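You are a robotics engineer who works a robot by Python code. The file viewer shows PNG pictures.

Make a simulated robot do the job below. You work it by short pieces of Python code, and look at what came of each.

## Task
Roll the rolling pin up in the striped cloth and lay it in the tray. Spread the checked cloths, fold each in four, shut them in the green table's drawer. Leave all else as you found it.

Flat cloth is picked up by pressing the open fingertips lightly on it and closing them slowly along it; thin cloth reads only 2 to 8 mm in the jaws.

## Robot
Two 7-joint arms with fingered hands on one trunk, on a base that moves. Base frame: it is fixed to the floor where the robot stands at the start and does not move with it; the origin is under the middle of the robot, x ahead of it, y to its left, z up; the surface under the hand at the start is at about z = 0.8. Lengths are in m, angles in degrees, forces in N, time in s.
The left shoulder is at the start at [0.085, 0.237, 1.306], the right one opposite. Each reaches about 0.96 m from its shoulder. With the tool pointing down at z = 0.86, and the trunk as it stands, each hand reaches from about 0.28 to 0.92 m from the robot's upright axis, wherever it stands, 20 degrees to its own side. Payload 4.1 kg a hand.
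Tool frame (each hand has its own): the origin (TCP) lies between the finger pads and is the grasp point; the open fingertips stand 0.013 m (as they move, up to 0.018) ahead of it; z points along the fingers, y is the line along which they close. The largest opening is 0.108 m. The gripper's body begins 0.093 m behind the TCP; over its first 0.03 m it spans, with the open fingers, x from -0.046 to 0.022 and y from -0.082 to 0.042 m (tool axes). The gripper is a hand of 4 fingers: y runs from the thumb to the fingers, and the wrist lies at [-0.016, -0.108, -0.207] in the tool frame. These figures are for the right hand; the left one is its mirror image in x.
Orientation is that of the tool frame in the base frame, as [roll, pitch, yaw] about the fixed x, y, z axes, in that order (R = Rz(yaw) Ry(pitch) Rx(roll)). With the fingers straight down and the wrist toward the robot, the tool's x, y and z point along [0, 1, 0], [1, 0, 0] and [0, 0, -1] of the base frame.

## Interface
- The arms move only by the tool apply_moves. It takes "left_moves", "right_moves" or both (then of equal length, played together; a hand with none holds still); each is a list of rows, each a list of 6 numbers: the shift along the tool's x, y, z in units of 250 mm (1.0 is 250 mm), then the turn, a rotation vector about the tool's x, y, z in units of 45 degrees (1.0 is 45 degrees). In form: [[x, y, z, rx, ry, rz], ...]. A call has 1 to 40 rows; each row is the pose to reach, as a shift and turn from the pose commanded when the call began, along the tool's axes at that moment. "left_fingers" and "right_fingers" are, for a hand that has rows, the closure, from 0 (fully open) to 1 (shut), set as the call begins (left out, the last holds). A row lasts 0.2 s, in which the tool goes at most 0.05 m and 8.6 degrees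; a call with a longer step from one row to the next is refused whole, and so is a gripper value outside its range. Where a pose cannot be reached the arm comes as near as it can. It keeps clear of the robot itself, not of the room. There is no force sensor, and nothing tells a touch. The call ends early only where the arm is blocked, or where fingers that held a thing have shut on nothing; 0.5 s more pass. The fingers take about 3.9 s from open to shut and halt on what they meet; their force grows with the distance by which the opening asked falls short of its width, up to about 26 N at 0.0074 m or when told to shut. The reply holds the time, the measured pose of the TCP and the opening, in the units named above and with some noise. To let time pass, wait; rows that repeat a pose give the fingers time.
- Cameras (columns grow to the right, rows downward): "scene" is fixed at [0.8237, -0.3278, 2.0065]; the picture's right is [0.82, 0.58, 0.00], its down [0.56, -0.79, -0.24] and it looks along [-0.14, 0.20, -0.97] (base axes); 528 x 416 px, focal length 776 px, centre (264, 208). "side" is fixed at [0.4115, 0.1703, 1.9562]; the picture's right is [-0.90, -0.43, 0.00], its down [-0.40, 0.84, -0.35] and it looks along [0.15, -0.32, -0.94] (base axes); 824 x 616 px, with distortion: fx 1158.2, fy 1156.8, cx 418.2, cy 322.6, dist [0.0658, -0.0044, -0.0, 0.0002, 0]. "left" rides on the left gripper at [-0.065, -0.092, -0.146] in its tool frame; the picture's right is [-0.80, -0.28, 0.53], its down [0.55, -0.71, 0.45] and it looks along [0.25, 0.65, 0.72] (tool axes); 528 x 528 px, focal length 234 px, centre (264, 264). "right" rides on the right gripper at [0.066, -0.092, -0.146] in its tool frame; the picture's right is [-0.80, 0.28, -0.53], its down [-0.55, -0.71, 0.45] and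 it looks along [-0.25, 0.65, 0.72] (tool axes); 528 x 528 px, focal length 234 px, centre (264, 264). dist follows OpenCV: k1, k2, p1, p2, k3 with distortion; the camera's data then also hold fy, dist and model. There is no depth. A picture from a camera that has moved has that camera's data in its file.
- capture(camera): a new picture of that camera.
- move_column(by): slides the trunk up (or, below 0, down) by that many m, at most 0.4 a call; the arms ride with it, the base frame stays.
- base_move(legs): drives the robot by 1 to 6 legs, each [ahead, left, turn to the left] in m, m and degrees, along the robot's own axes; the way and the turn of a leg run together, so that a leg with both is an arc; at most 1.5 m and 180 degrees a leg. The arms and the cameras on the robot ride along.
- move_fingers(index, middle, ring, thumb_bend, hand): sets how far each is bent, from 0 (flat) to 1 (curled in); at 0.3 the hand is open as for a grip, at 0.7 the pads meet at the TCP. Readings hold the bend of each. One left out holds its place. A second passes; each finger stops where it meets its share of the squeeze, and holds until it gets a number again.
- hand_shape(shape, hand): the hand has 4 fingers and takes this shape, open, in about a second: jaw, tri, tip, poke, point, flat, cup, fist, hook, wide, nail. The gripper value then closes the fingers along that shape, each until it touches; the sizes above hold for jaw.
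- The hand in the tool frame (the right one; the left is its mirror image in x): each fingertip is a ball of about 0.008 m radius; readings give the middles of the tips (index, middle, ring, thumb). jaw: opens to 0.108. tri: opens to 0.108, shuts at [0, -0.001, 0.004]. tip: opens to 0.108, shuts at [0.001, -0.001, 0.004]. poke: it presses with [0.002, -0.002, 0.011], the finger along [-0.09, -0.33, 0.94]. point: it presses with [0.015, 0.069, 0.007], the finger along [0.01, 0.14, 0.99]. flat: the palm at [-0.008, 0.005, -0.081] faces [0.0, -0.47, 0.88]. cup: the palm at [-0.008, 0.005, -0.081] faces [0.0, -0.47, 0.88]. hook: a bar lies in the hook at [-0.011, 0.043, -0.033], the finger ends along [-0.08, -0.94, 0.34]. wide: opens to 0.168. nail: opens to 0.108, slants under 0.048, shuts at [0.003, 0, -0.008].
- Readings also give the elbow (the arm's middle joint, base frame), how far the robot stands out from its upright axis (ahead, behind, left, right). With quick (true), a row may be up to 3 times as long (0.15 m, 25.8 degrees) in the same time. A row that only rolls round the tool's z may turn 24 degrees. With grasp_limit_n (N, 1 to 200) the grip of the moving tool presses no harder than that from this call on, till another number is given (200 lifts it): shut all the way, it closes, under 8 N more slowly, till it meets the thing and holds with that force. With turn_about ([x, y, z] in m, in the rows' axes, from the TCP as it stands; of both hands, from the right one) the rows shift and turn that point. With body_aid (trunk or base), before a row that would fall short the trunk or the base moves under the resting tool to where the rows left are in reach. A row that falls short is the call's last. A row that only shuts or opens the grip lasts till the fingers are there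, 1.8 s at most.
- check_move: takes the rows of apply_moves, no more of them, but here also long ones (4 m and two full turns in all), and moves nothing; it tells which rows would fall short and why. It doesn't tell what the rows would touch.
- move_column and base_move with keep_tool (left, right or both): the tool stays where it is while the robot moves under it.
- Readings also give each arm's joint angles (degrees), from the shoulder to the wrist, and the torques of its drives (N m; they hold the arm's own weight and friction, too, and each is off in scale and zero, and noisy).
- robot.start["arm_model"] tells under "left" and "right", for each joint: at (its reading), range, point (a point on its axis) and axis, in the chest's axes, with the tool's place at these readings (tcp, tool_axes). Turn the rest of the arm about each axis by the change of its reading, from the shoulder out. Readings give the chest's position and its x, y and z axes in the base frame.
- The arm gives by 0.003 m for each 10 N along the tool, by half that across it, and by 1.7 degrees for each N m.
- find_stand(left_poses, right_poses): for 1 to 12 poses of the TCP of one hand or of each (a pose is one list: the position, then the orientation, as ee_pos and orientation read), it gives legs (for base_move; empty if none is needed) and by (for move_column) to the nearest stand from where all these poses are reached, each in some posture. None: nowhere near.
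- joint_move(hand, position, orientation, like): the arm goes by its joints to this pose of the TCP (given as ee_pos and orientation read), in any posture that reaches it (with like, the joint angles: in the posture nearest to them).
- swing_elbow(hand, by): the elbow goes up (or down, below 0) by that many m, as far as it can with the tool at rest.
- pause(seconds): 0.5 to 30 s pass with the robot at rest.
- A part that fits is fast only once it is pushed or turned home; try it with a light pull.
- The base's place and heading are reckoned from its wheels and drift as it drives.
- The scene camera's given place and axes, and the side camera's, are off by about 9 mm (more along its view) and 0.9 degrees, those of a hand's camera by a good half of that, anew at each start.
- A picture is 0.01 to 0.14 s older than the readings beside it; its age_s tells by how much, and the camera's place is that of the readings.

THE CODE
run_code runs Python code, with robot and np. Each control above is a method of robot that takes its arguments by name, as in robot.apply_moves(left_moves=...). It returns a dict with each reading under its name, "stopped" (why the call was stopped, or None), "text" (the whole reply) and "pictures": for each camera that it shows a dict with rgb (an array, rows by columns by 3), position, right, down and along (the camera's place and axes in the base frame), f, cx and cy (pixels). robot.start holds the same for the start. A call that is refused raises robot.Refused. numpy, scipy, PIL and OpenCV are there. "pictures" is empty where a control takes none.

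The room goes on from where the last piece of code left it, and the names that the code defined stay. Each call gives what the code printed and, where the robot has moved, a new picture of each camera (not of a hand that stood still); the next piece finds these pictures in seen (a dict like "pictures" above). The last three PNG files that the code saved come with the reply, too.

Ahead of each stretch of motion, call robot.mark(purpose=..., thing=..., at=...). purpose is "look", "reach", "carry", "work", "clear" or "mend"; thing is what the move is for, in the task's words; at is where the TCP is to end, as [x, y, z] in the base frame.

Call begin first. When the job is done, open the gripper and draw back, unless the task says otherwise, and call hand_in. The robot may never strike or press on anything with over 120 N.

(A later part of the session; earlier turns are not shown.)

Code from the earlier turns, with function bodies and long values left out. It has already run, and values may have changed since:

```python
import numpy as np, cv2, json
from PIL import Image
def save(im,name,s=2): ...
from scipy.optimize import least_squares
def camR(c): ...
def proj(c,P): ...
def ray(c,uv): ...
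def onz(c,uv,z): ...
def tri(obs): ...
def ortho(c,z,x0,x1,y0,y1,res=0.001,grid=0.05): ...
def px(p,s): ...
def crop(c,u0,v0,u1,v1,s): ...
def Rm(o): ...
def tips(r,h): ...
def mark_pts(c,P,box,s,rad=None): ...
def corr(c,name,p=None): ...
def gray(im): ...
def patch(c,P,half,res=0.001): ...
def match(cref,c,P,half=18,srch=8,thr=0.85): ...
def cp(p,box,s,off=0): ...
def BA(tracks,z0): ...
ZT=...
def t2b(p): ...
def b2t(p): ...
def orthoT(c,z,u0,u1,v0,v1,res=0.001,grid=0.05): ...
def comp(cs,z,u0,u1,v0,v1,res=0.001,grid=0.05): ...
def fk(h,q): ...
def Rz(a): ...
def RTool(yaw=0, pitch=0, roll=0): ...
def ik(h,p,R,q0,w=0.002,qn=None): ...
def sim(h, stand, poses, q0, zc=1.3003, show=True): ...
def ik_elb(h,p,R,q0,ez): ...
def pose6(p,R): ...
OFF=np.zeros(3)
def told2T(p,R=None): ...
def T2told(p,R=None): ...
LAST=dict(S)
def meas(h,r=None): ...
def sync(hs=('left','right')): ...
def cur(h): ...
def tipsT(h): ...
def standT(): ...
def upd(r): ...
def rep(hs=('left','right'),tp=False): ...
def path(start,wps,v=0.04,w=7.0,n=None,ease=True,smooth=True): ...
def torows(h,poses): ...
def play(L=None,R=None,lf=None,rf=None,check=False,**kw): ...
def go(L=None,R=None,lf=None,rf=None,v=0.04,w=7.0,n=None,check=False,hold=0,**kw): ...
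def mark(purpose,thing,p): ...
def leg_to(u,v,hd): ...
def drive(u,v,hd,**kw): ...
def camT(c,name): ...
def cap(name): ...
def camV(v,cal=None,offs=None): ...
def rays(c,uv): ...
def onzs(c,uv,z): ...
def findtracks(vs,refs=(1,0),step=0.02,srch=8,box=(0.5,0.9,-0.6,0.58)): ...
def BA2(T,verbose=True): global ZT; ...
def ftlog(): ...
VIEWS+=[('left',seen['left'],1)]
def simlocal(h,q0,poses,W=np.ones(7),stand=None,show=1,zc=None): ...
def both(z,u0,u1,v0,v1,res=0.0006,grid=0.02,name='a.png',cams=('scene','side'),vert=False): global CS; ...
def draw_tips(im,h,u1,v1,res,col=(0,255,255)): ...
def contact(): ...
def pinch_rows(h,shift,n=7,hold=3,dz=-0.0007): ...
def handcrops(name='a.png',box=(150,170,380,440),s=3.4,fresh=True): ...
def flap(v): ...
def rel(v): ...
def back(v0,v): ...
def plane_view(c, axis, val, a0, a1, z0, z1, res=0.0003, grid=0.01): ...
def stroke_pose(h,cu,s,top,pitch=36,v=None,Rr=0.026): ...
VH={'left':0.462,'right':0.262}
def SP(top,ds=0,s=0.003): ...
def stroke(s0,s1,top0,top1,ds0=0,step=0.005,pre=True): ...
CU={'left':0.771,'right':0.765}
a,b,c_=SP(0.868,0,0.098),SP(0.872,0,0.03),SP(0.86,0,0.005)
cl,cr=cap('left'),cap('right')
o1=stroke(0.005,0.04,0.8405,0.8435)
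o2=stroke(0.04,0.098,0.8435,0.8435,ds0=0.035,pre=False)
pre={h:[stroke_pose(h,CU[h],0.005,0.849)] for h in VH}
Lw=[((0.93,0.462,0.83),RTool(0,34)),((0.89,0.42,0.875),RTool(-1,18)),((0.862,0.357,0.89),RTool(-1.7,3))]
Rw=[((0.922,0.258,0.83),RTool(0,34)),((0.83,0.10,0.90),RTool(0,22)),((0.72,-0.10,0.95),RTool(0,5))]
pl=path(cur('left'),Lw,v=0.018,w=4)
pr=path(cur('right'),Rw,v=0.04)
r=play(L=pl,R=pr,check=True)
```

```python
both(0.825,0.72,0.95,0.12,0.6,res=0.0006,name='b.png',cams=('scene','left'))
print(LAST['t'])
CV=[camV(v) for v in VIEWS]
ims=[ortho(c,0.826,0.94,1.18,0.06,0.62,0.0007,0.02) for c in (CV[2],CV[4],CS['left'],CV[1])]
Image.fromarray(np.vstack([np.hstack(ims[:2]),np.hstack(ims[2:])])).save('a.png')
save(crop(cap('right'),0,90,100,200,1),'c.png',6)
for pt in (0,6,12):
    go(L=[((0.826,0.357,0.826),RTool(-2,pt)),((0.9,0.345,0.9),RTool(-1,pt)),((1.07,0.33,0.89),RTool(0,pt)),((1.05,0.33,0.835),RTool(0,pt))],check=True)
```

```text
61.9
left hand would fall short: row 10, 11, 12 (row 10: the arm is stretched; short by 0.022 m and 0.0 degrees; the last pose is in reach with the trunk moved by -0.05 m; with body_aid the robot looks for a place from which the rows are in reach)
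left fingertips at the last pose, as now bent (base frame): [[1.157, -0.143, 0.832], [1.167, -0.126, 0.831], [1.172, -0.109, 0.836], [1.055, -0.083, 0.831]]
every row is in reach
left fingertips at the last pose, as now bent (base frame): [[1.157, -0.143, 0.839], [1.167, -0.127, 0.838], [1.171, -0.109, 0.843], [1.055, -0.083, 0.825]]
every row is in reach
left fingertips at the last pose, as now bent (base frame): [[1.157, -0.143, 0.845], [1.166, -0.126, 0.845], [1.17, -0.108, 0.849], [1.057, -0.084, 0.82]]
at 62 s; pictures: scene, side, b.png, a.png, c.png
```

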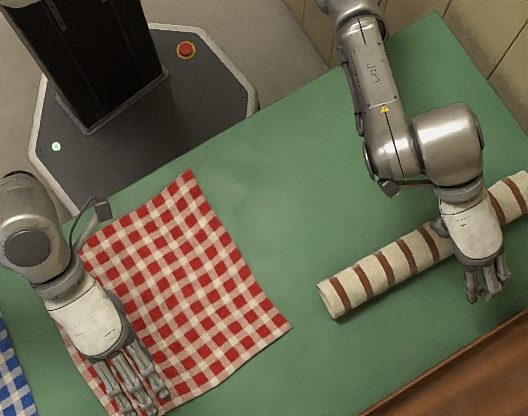

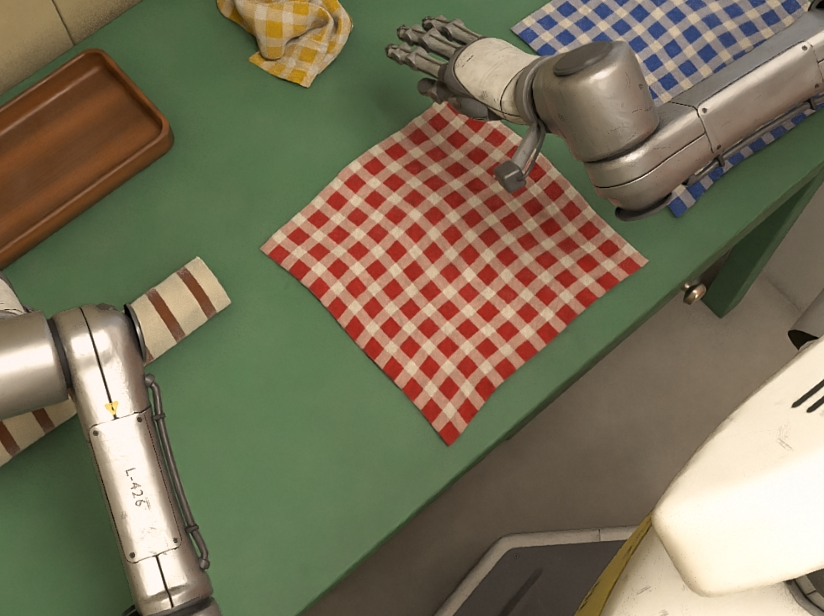

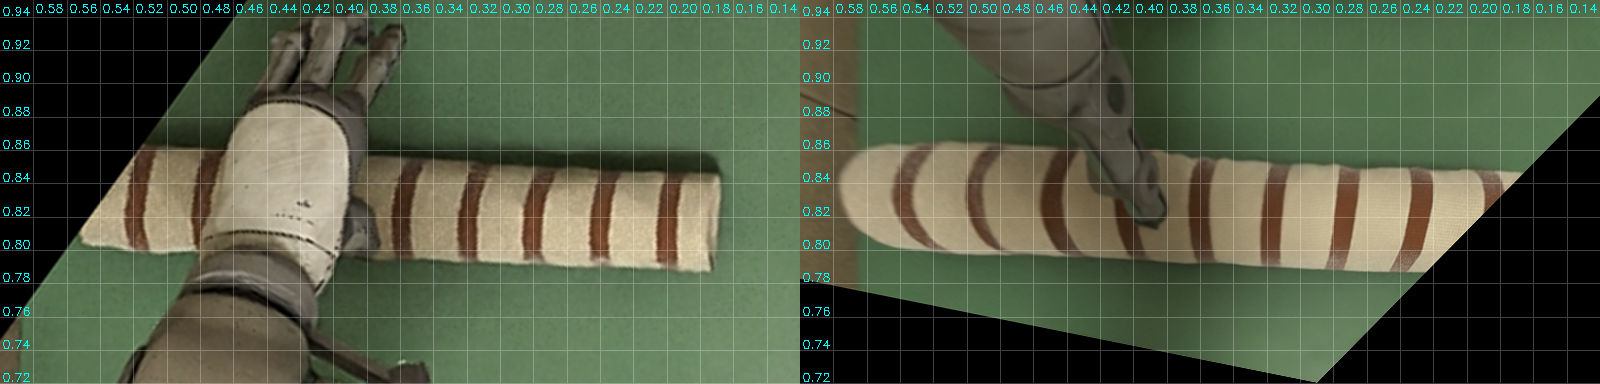

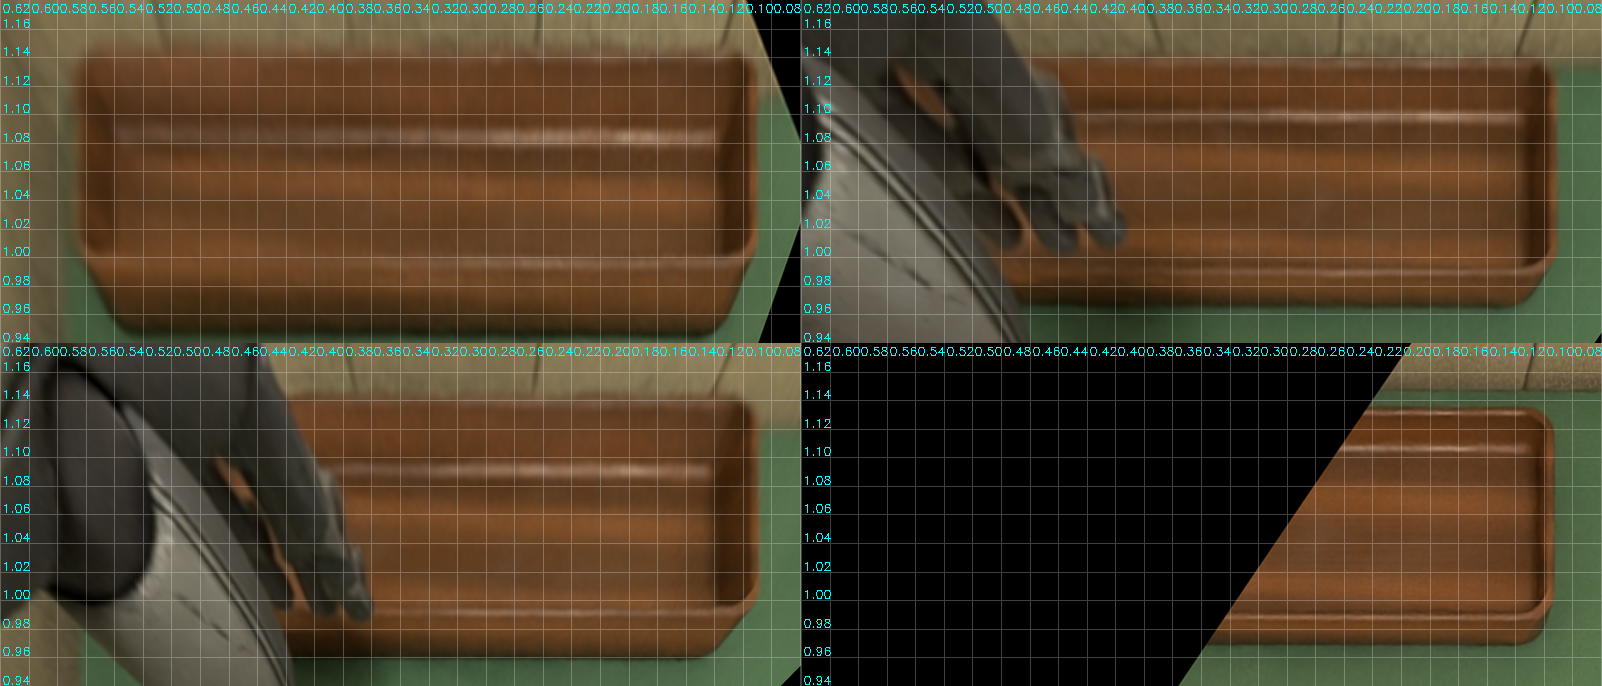

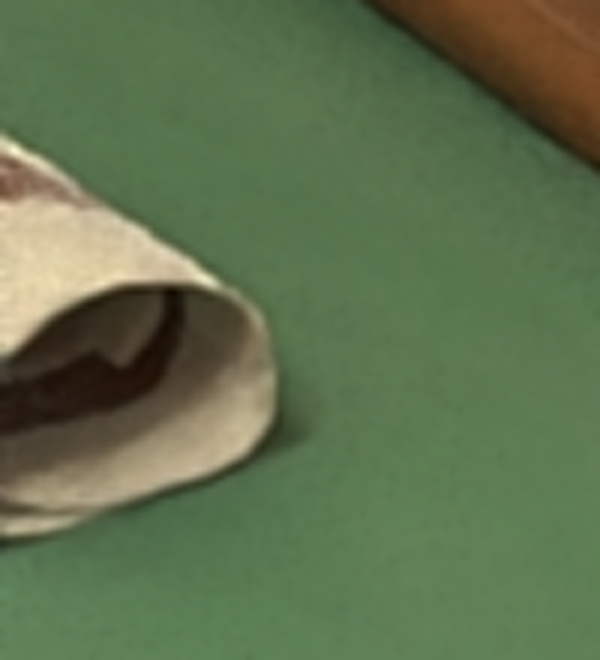

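```python
mark('reach','rolling pin in the striped cloth',(0.828,0.358,0.824))
go(L=[((0.835,0.358,0.872),RTool(-2.5,3)),((0.828,0.358,0.8235),RTool(-2.5,3))],v=0.02,lf=0.2); rep(('left',))
play(L=[cur('left')],lf=1.0); rep(('left',),True)
```

```text
t 63.6 stand [0.195 0.101 8.032] chest z 1.3003
left p [0.8275 0.3578 0.823 ] err mm [-0.5 -0.2 -0.5] deg [-0.1  0.1  0.1] gap 0.0858 bend [0.38, 0.38, 0.38, 0.39] elb [0.38  0.43  0.955]
   q [19.6, 12.7, -22.8, 92.7, 6.7, -66.8, 20.4] tq [17.77, 2.23, 2.86, 8.79, -1.39, 0.96, 0.2]
t 67.1 stand [0.195 0.101 8.032] chest z 1.3003
left p [0.827  0.3576 0.8233] err mm [-1.  -0.4 -0.2] deg [-0.1  0.1  0.1] gap 0.0306 bend [0.62, 0.62, 0.63, 0.55] elb [0.38  0.43  0.955]
   q [19.6, 12.6, -22.8, 92.8, 6.7, -66.9, 20.4] tq [18.55, 2.7, 2.65, 8.0, -1.19, 0.93, 0.12]
   tips [[-0.0082, 0.0179, 0.0045], [0.0101, 0.0181, 0.0047], [0.0268, 0.0182, -0.0003], [0.0045, -0.0402, 0.0033]] z [0.8197 0.8195 0.8245 0.818 ]
at 67 s; pictures: scene, left, side
```

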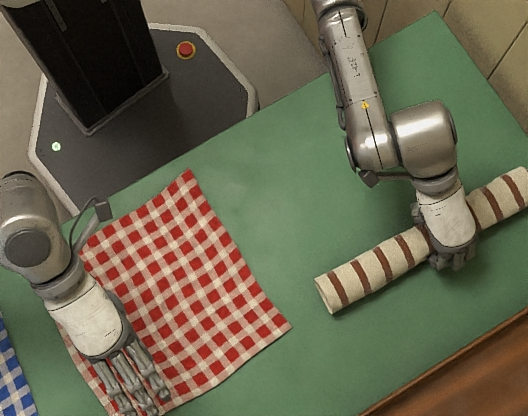

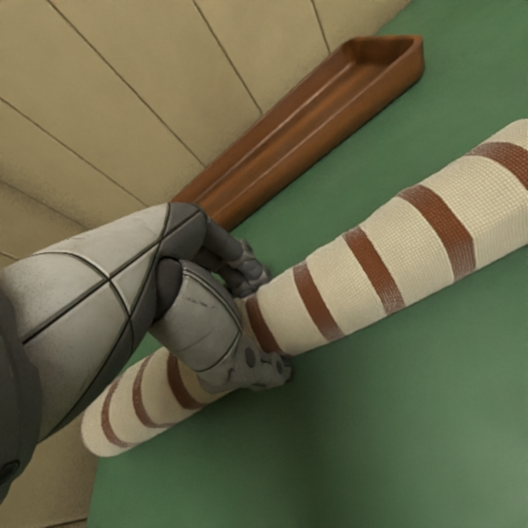

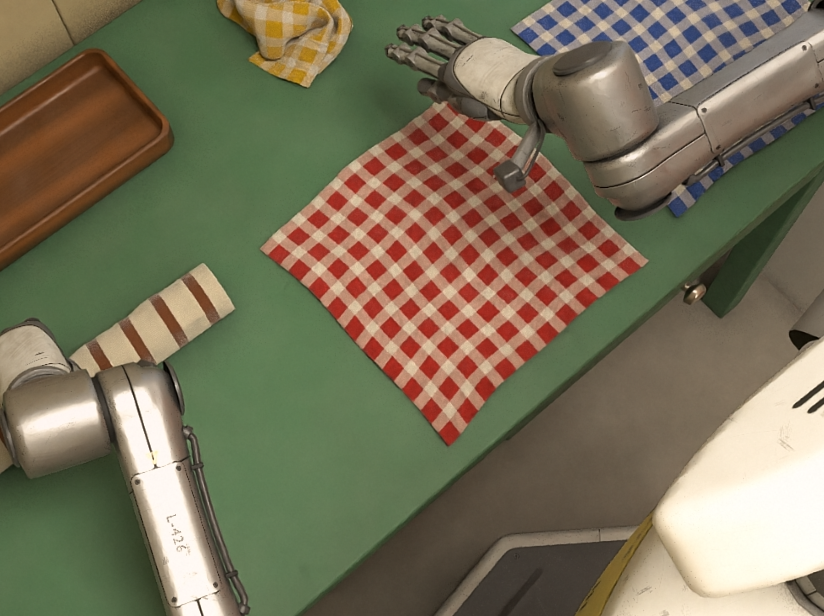

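```python
mark('carry','rolling pin in the striped cloth',(1.067,0.325,0.834))
Lw=[((0.84,0.356,0.875),RTool(-2.5,3)),((0.93,0.34,0.915),RTool(-1,6)),((1.06,0.325,0.905),RTool(0,11))]
r=go(L=Lw+[((1.082,0.325,0.875),RTool(0,11)),((1.065,0.325,0.834),RTool(0,8))],check=True)
if 'every row is in reach' in r['text']:
    go(L=Lw,v=0.025); rep(('left',),True)
    save(crop(cap('right'),0,0,220,200,1),'c.png',4)
```

```text
left hand would fall short: row 9, 10, 11 (row 9: the arm is stretched; short by 0.011 m and 0.0 degrees; the last pose is in reach with the trunk moved by -0.05 m; with body_aid the robot looks for a place from which the rows are in reach)
left fingertips at the last pose, as now bent (base frame): [[1.128, -0.135, 0.832], [1.135, -0.118, 0.832], [1.141, -0.102, 0.837], [1.079, -0.101, 0.825]]
at 67 s; pictures: scene, side
```

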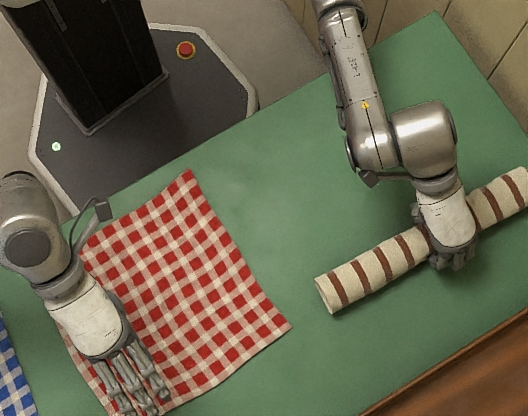

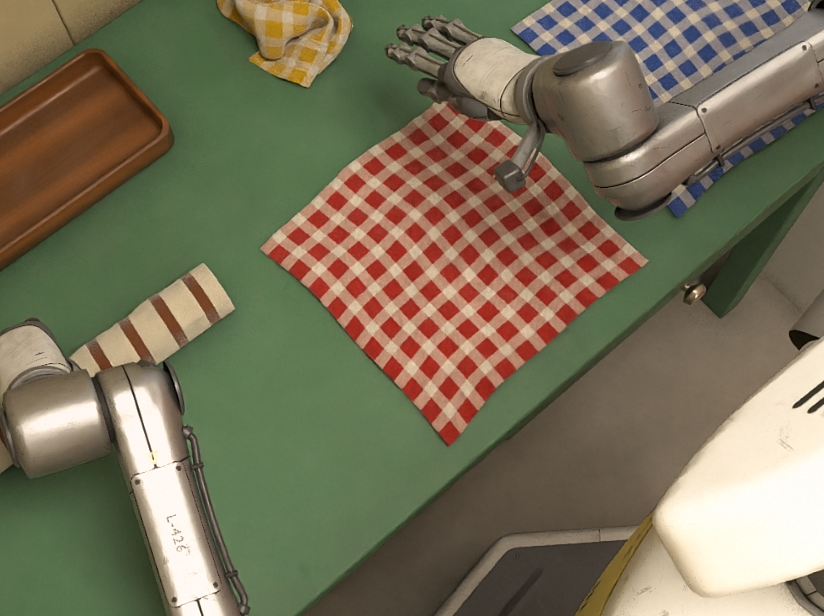

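```python
go(L=[((0.835,0.356,0.87),RTool(-2.5,3)),((0.88,0.335,0.915),RTool(-1,4))],v=0.025)
s=standT(); drive(s[0]+0.075,s[1],s[2])
go(L=[((1.075,0.325,0.905),RTool(0,6))],v=0.025); rep(('left',),True)
cl=cap('left'); cr=cap('right')
Image.fromarray(np.hstack([crop(cl,120,100,528,480,2),crop(cr,0,0,200,190,4)])).save('c.png')
Image.fromarray(np.vstack([ortho(cl,0.828,0.94,1.18,0.06,0.62,0.0006,0.02),ortho(cl,0.905,0.94,1.18,0.06,0.62,0.0006,0.02)])).save('a.png')
```

```text
t 72.8 stand [0.27  0.101 8.232] chest z 1.3004
left p [1.0751 0.3248 0.9046] err mm [ 0.1 -0.2 -0.4] deg [-0.  -0.  -0.1] gap 0.0239 bend [0.61, 0.62, 0.64, 0.55] elb [0.612 0.405 1.065]
   q [47.4, 11.3, -29.0, 61.4, 13.6, -58.0, 28.8] tq [30.97, 4.2, 4.02, 9.29, -1.78, 1.31, 0.22]
   tips [[-0.003, 0.0173, 0.0063], [0.0104, 0.0175, 0.007], [0.0266, 0.017, 0.0006], [0.0042, -0.0397, 0.0029]] z [0.9001 0.8995 0.9058 0.8976]
at 73 s; pictures: scene, right, left, side, c.png, a.png
```

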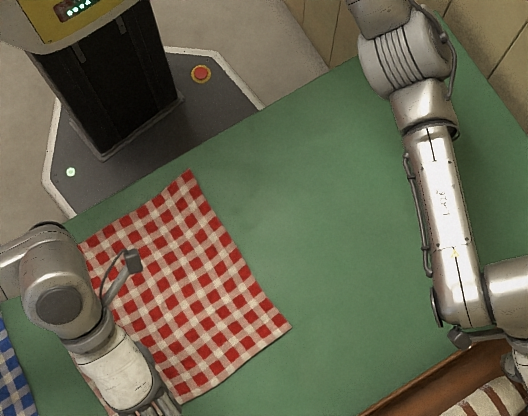

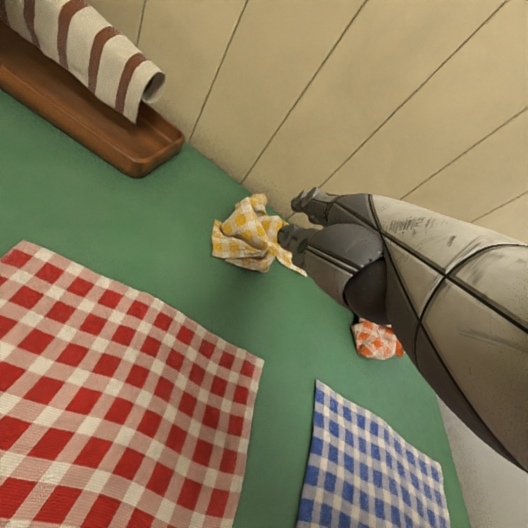

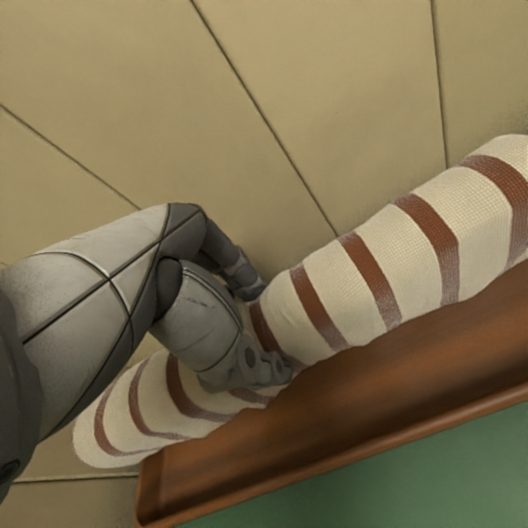

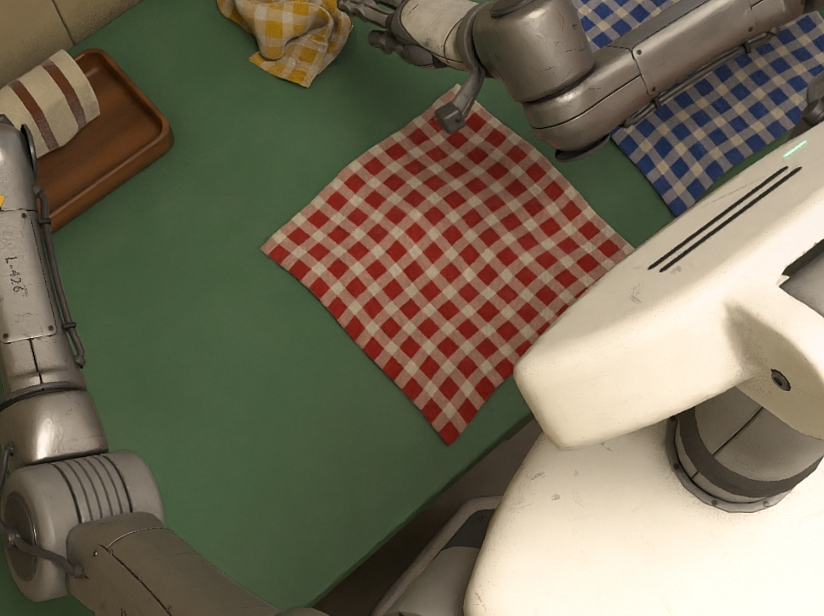

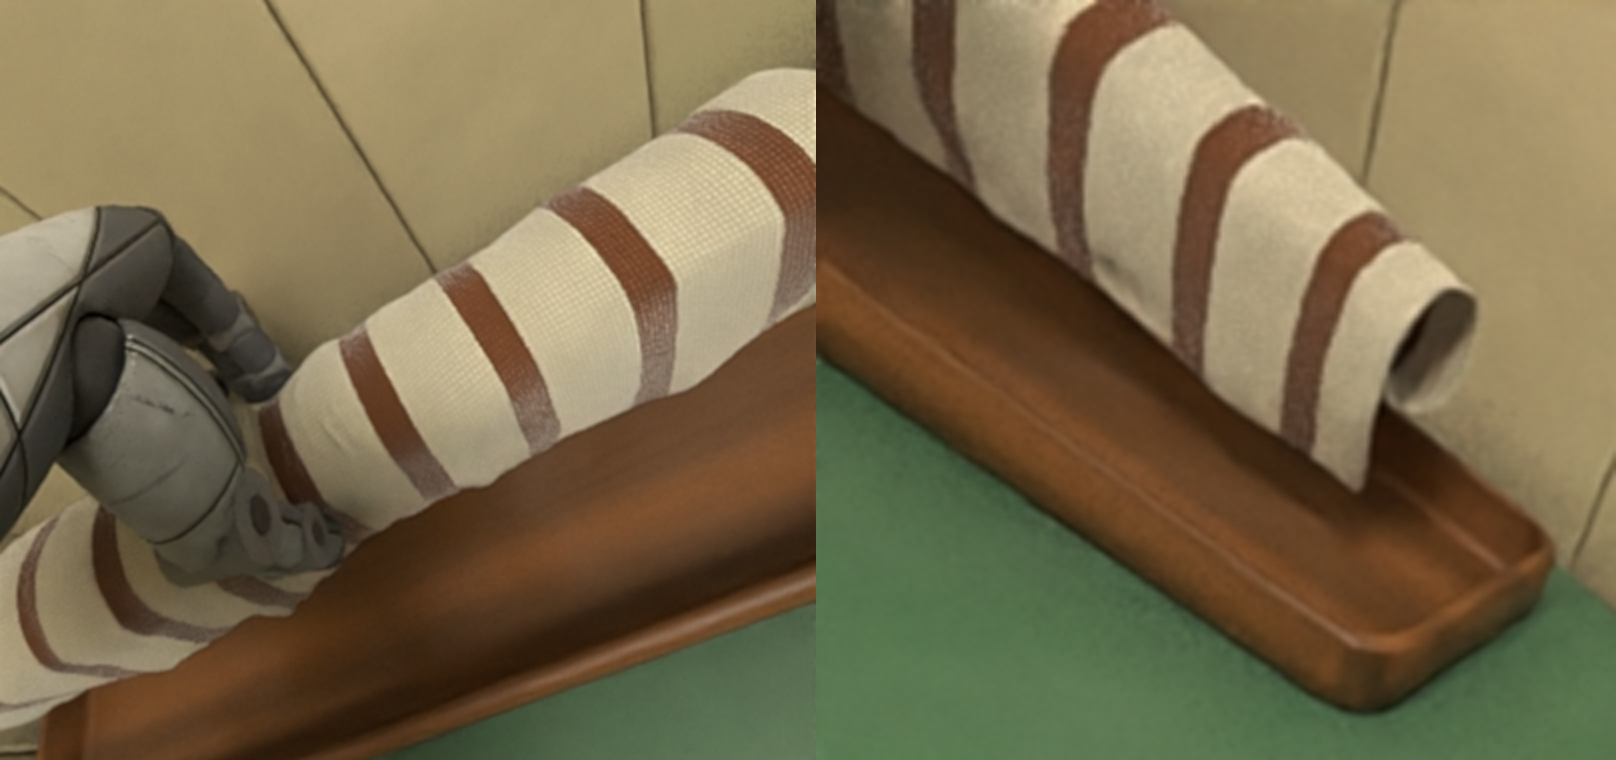

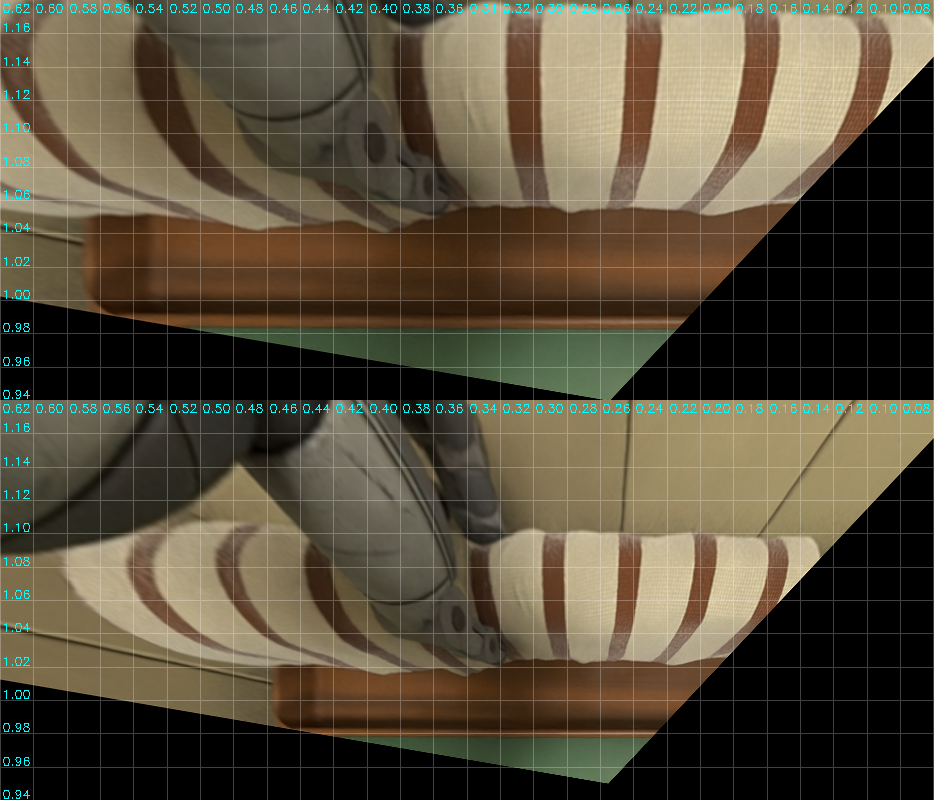

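```python
go(L=[((1.088,0.324,0.885),RTool(0,6)),((1.088,0.324,0.864),RTool(0,6)),((1.072,0.324,0.846),RTool(0,6)),((1.058,0.324,0.834),RTool(0,6))],v=0.01); rep(('left',),True)
cl=cap('left'); cr=cap('right')
Image.fromarray(np.hstack([crop(cl,120,100,528,480,2),crop(cr,0,0,200,190,4)])).save('c.png')
```

```text
t 76.5 stand [0.27  0.101 8.232] chest z 1.3004
left p [1.0579 0.3238 0.8339] err mm [-0.1 -0.2 -0.1] deg [-0.  -0.1 -0.1] gap 0.0239 bend [0.61, 0.62, 0.64, 0.55] elb [0.592 0.395 1.04 ]
   q [43.1, 9.4, -30.2, 56.3, 10.0, -49.7, 30.0] tq [28.44, 3.46, 4.06, 8.25, -1.48, 1.1, 0.05]
   tips [[-0.003, 0.0173, 0.0063], [0.0104, 0.0175, 0.007], [0.0266, 0.017, 0.0006], [0.0042, -0.0397, 0.0029]] z [0.8295 0.8288 0.8351 0.8268]
at 77 s; pictures: scene, left, side, c.png
```

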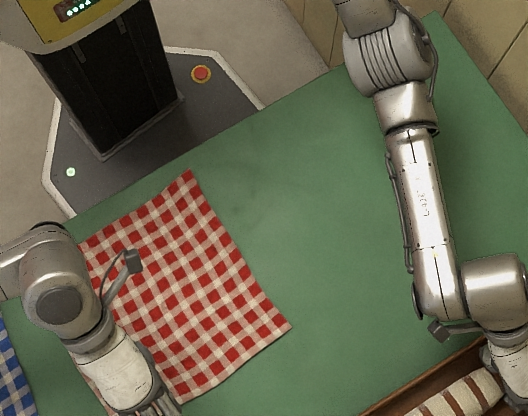

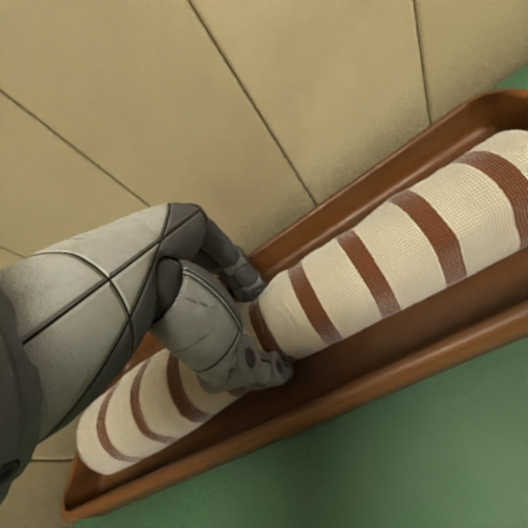

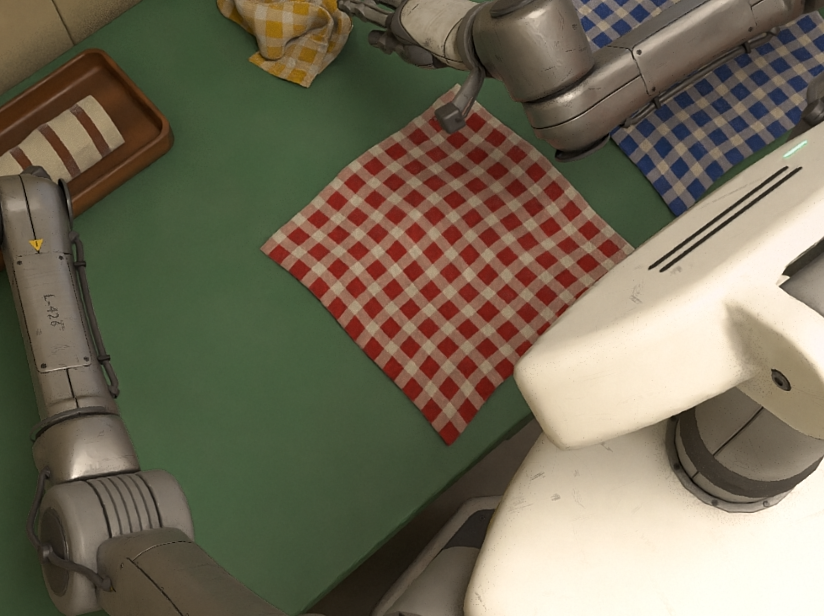

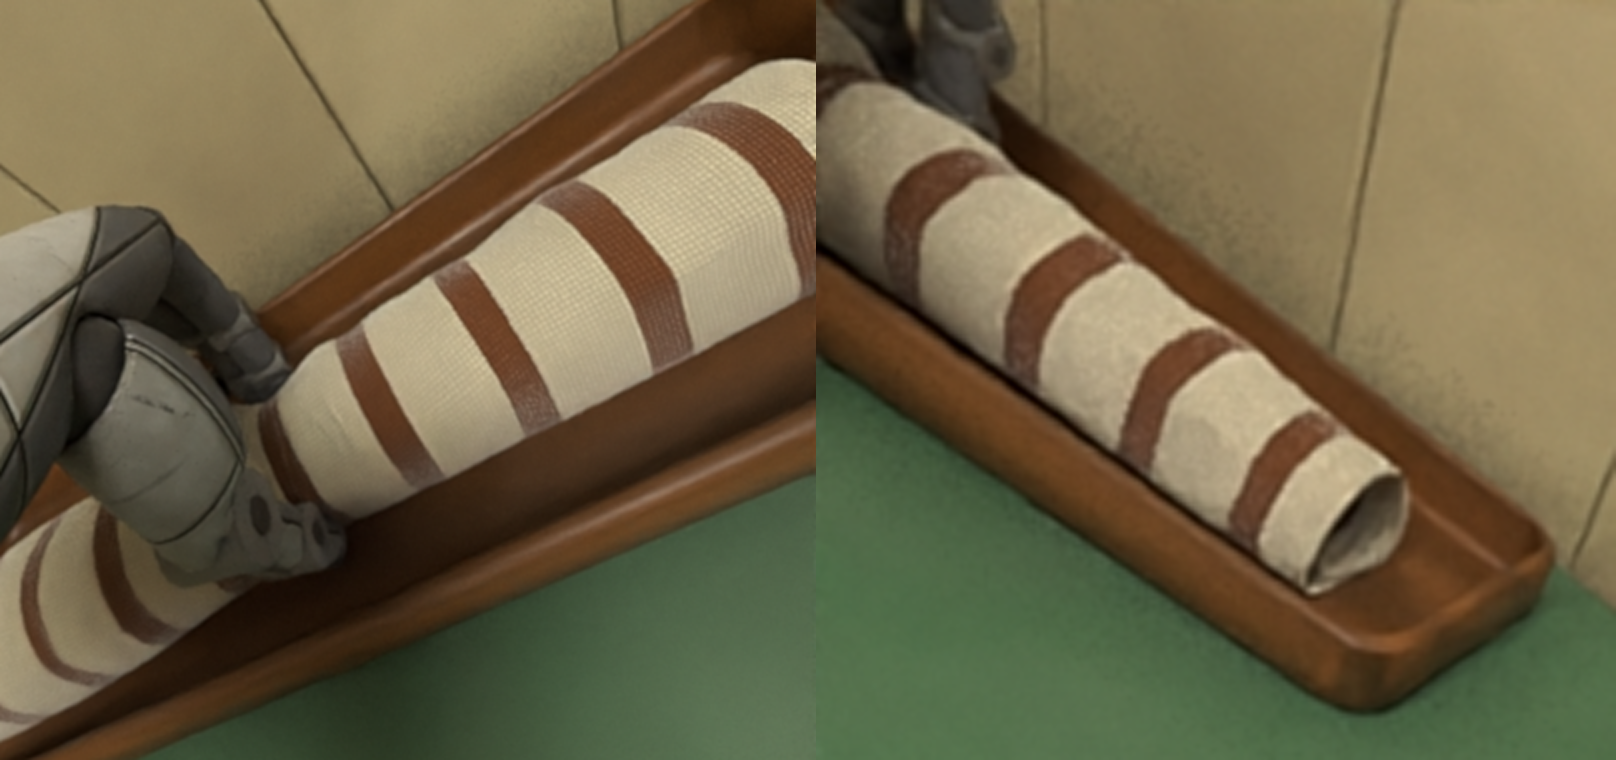

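```python
go(L=[((1.058,0.324,0.8305),RTool(0,6))],v=0.006); rep(('left',))
mark('clear','rolling pin in the striped cloth',(0.95,0.30,0.94))
play(L=[cur('left')],lf=0.22); rep(('left',),True)
go(L=[((1.056,0.324,0.885),RTool(0,6)),((0.95,0.30,0.94),RTool(0,3))],v=0.03); rep(('left',))
cl=cap('left'); cr=cap('right')
Image.fromarray(np.hstack([crop(cl,120,100,528,480,2),crop(cr,0,0,200,190,4)])).save('c.png')
```

```text
t 77.4 stand [0.27  0.101 8.232] chest z 1.3004
left p [1.0581 0.3237 0.8306] err mm [ 0.1 -0.3  0.1] deg [-0.1 -0.1 -0.1] gap 0.0239 bend [0.61, 0.61, 0.64, 0.55] elb [0.592 0.394 1.04 ]
   q [43.2, 9.2, -30.3, 55.6, 10.0, -49.1, 30.0] tq [27.13, 2.99, 3.28, 8.52, -1.39, 1.1, 0.05]
t 78.3 stand [0.27  0.101 8.232] chest z 1.3004
left p [1.0585 0.3237 0.8306] err mm [ 0.5 -0.3  0.1] deg [-0.  -0.  -0.1] gap 0.0821 bend [0.38, 0.39, 0.39, 0.4] elb [0.592 0.394 1.041]
   q [43.3, 9.2, -30.3, 55.3, 10.0, -49.0, 30.0] tq [25.99, 3.75, 3.63, 6.9, -1.31, 0.88, 0.07]
   tips [[-0.0095, 0.051, 0.0041], [0.0095, 0.0491, 0.0041], [0.0261, 0.0505, -0.0001], [0.0054, -0.0497, 0.0015]] z [0.8319 0.8317 0.836  0.8239]
t 80.5 stand [0.27  0.101 8.232] chest z 1.3006
left p [0.9502 0.3002 0.9396] err mm [ 0.2  0.2 -0.4] deg [ 0.  -0.1  0.2] gap 0.0821 bend [0.39, 0.39, 0.39, 0.4] elb [0.542 0.438 1.007]
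   q [34.2, 14.9, -30.5, 95.7, 9.7, -80.9, 34.3] tq [22.95, 2.46, 5.13, 7.92, -1.25, 0.84, 0.19]
at 80 s; pictures: scene, left, side, c.png
```

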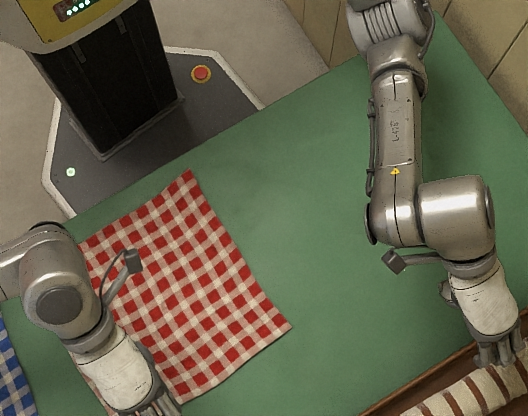

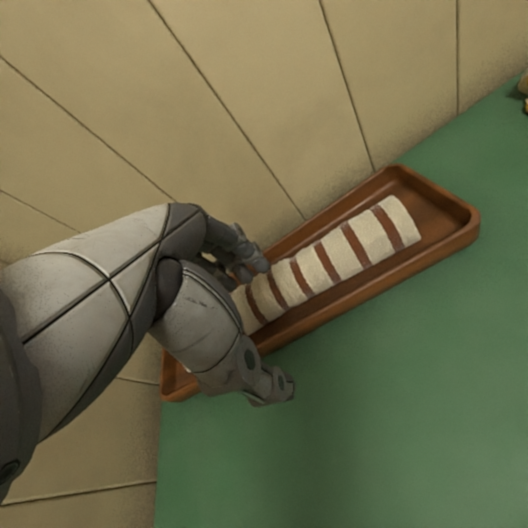

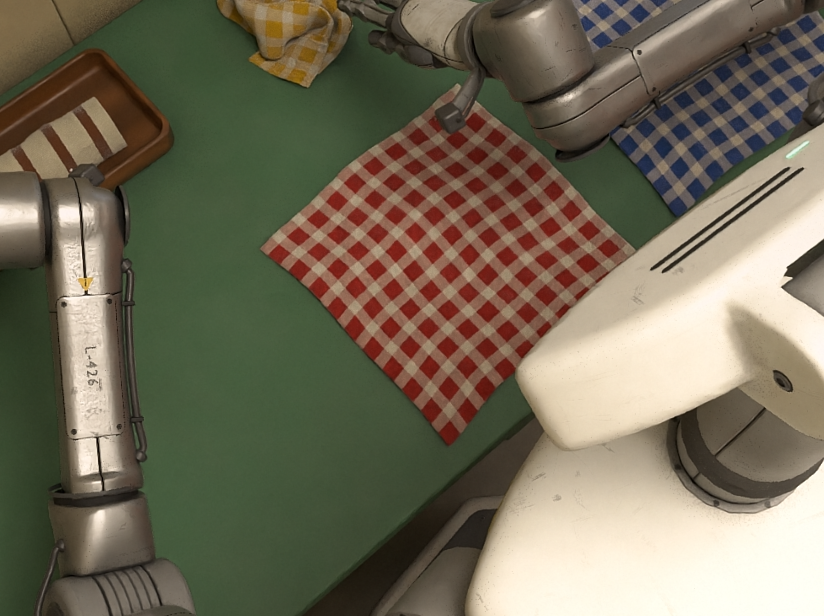

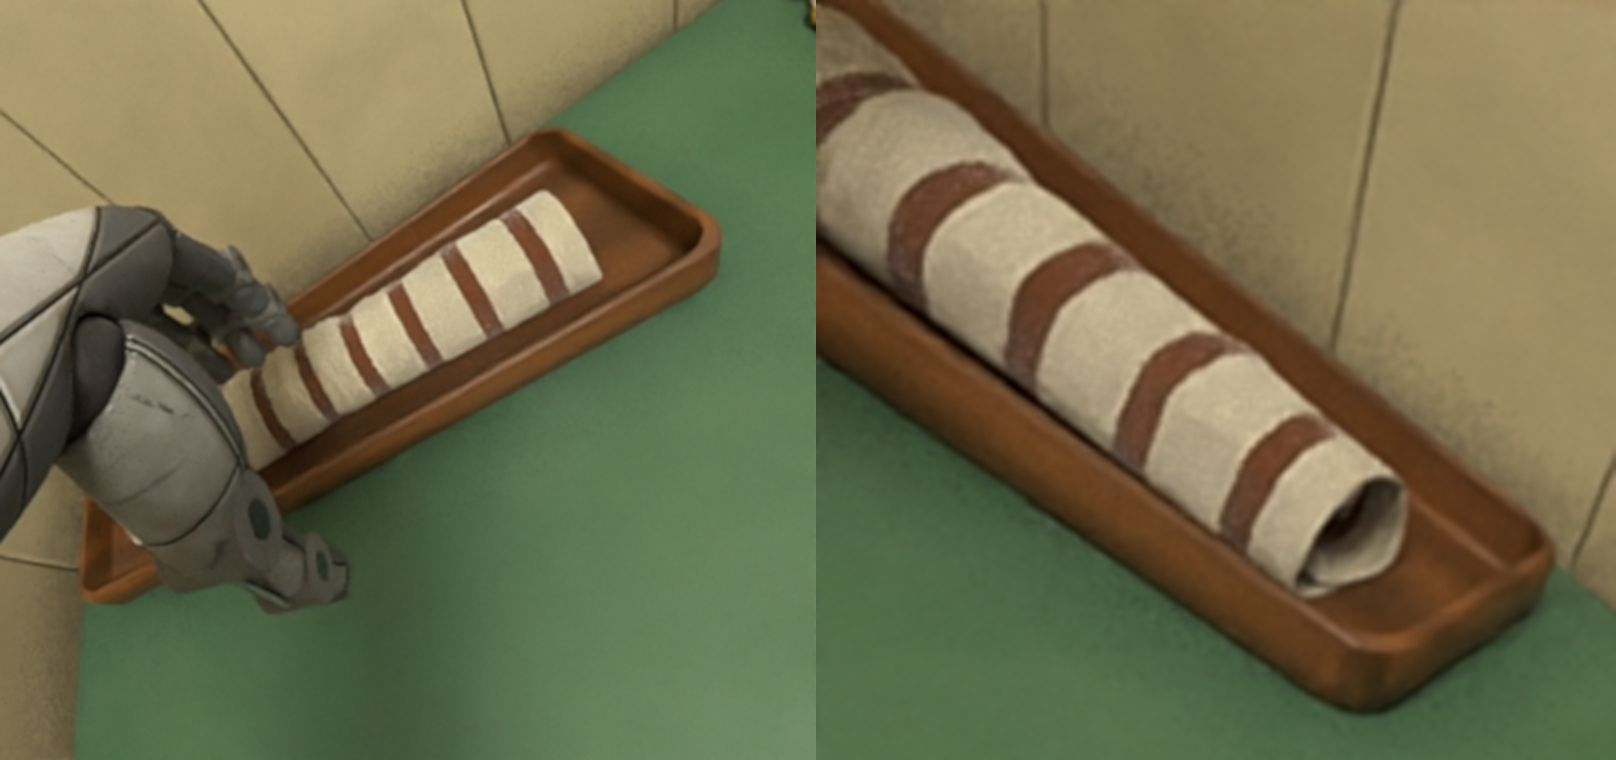

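```python
mark('reach','red checked cloth',(0.81,0.085,0.813))
drive(0.10,-0.045,0); upd(robot.hand_shape(shape='jaw',hand='right')); rep()
def register(cams,refs=None,box=(0.5,0.9,-0.6,0.12),z=None,srch=12,apply=True):
    """planar offset of hand cameras against reference views (table frame)"""
    z=ZT if z is None else z; A=[];B=[]
    for c in cams:
        for x in np.arange(box[0],box[1],0.02):
            for y in np.arange(box[2],box[3],0.02):
                P=np.array([x,y,z])
                for ref in refs:
                    if patch(ref,P,18) is None: continue
                    m=match(ref,c,P,srch=srch,thr=0.88)
                    if m is not None: A.append(onz(c,m,z)[:2]); B.append(P[:2])
                    break
    A=np.array(A);B=np.array(B)
    if len(A)<8: print('few',len(A)); return
    m=A.mean(0)
    f=lambda x:np.append((((A-m)@Rz(x[2])[:2,:2].T+m+x[:2])-B).ravel()/0.001,x[2]/0.5)
    o=least_squares(f,np.append(np.median(B-A,0),0),loss='cauchy'); x=o.x
    print('n',len(A),'shift mm',x[:2]*1000,'deg',x[2],'med res mm',np.median(np.abs(o.fun)))
    if apply:
        Rr=Rz(x[2])[:2,:2]; OFF[:2]=Rr@(OFF[:2]-m)+m+x[:2]; OFF[2]+=x[2]
REF=[camV(VIEWS[1]),camV(VIEWS[0])]
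register([cap('left'),cap('right')],REF); register([cap('left'),cap('right')],REF,srch=6); print(OFF)
Image.fromarray(np.hstack([ortho(c,ZT,0.48,0.88,-0.23,0.14,0.0005,0.02) for c in (cap('scene'),REF[0])])).save('a.png')
```

```text
t 83.4 stand [ 0.092 -0.055  0.132] chest z 1.3006
left p [0.7955 0.0542 0.9403] err mm [ 0.5  0.6 -0.5] deg [0. 0. 0.] gap 0.0821 bend [0.39, 0.39, 0.39, 0.4] elb [0.411 0.247 1.007]
   q [34.2, 14.9, -30.5, 95.8, 9.7, -81.0, 34.3] tq [21.88, 2.69, 4.53, 7.89, -1.39, 0.89, 0.15]
right p [ 0.5875 -0.3207  0.9496] err mm [ 0.6  0.5 -0.3] deg [0. 0. 0.] gap 0.1081 bend [0.3, 0.29, 0.28, 0.21] elb [ 0.297 -0.616  1.142]
   q [23.1, 64.7, -57.9, 139.0, 8.3, -82.1, 86.0] tq [8.2, 8.61, 7.15, 4.19, -2.24, 0.06, -0.1]
n 184 shift mm [4.2038 4.6295] deg 0.06049722612686671 med res mm 0.2780679885405618
n 196 shift mm [0.0095 0.0404] deg -0.0047638357410698705 med res mm 0.2781779088383979
[-0.003   0.002   0.0504]
at 83 s; pictures: scene, right, left, side, a.png
```

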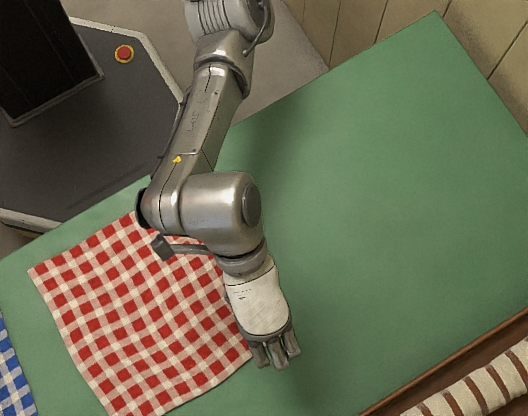

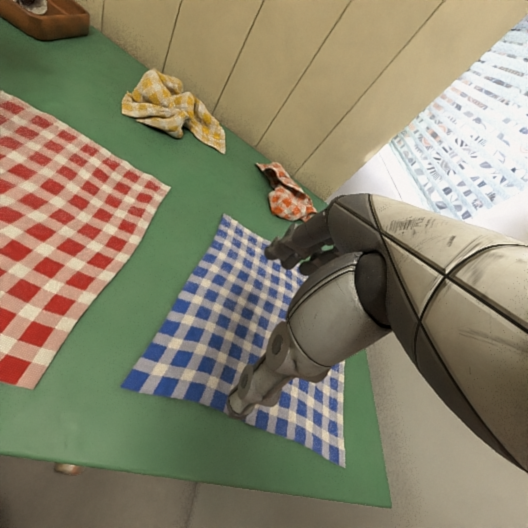

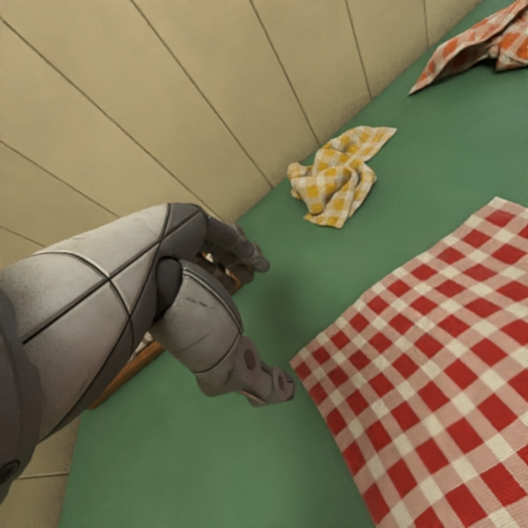

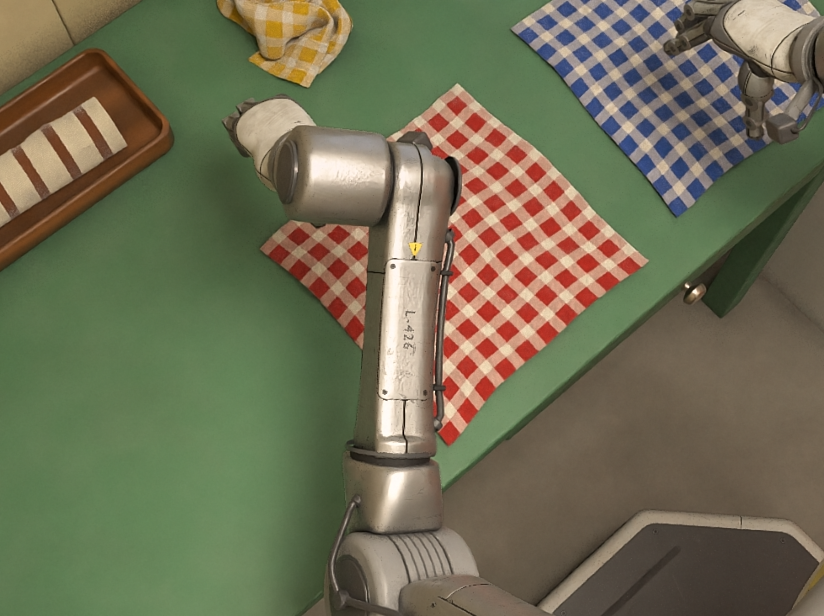

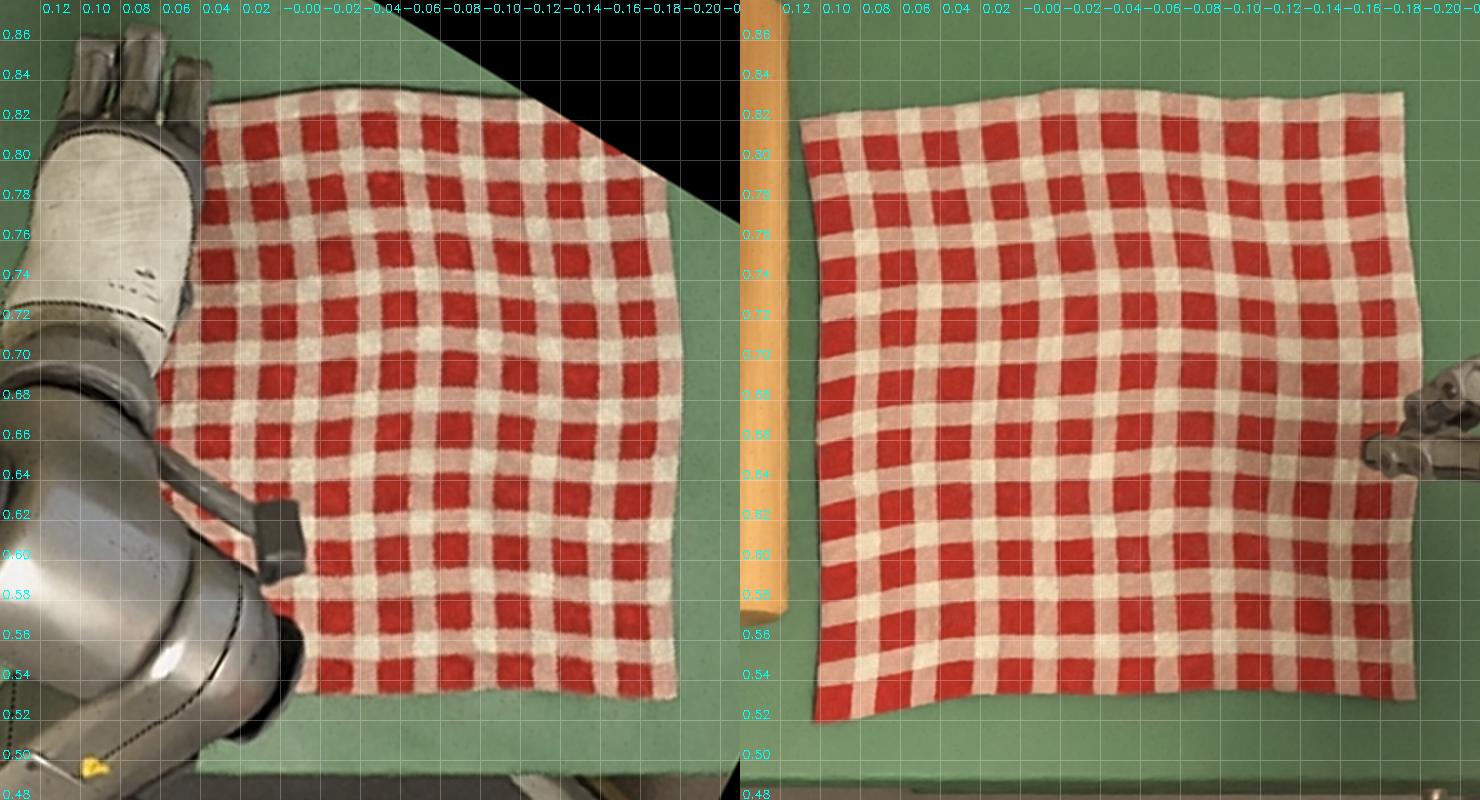

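```python
def V(*a): return np.array(a,float)
ZP=0.8132
yaw=2.5
pL=V(0.796,0.088,ZP); pR=V(0.8065,-0.170,ZP); up=lambda z:V(0,0,z)
Lw=[(pL+up(0.05),RTool(yaw)),(pL+up(0.008),RTool(yaw))]
Rw=[(V(0.76,-0.20,0.885),RTool(yaw)),(pR+up(0.035),RTool(yaw)),(pR+up(0.008),RTool(yaw))]
r=go(L=Lw+[(V(0.68,0.085,0.9),RTool(yaw,18)),(V(0.565,0.082,0.835),RTool(yaw,35))],R=Rw+[(V(0.69,-0.173,0.9),RTool(yaw,18)),(V(0.575,-0.176,0.835),RTool(yaw,35))],check=True)
if 'every row is in reach' in r['text']:
    mark('reach','red checked cloth',pL)
    go(L=Lw,R=Rw,lf=0.74,rf=0.74,v=0.025,n=14); rep(tp=True)
def tipview(u0,u1,dv=0.08,res=0.0003,name='a.png',z=None):
    ims=[]
    for h in('left','right'):
        vc=cur(h)[0][1]; im=ortho(cap(h),ZT if z is None else z,u0,u1,vc-dv,vc+dv,res,0.02); ims.append(draw_tips(im,h,u1,vc+dv,res))
    Image.fromarray(np.hstack(ims)).save(name)
tipview(0.72,0.87)
```

```text
every row is in reach
left fingertips at the last pose, as now bent (base frame): [[0.592, -0.173, 0.86], [0.598, -0.155, 0.86], [0.602, -0.139, 0.863], [0.519, -0.13, 0.804]]
right fingertips at the last pose, as now bent (base frame): [[0.514, -0.401, 0.867], [0.509, -0.42, 0.868], [0.501, -0.436, 0.873], [0.417, -0.382, 0.799]]
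t 87.3 stand [ 0.096 -0.051  0.188] chest z 1.2999
left p [0.7961 0.0886 0.8208] err mm [ 0.1  0.6 -0.4] deg [-0.3 -0.  -0.2] gap 0.0304 bend [0.6, 0.59, 0.6, 0.58] elb [0.38  0.239 0.98 ]
   q [28.4, 12.1, -31.3, 82.0, 1.7, -70.0, 41.7] tq [21.59, 1.85, 3.7, 8.41, -1.41, 0.68, 0.15]
   tips [[-0.0085, 0.0218, 0.0039], [0.0106, 0.0222, 0.0044], [0.0265, 0.0221, 0.0001], [0.0011, -0.0232, 0.0028]] z [0.8169 0.8163 0.8206 0.818 ]
right p [ 0.8074 -0.1695  0.8218] err mm [0.9 0.5 0.6] deg [-0.   0.  -0.2] gap 0.0283 bend [0.6, 0.6, 0.59, 0.59] elb [ 0.458 -0.426  1.078]
   q [44.8, 31.8, -66.0, 84.0, 19.8, -60.3, 68.7] tq [14.92, 4.16, 8.19, 3.41, -1.82, 0.24, -0.13]
   tips [[0.0083, 0.0217, 0.0041], [-0.0095, 0.0227, 0.0035], [-0.0269, 0.023, -0.0004], [-0.0014, -0.0217, 0.0024]] z [0.8177 0.8183 0.8222 0.8194]
at 87 s; pictures: scene, right, left, side, a.png
```

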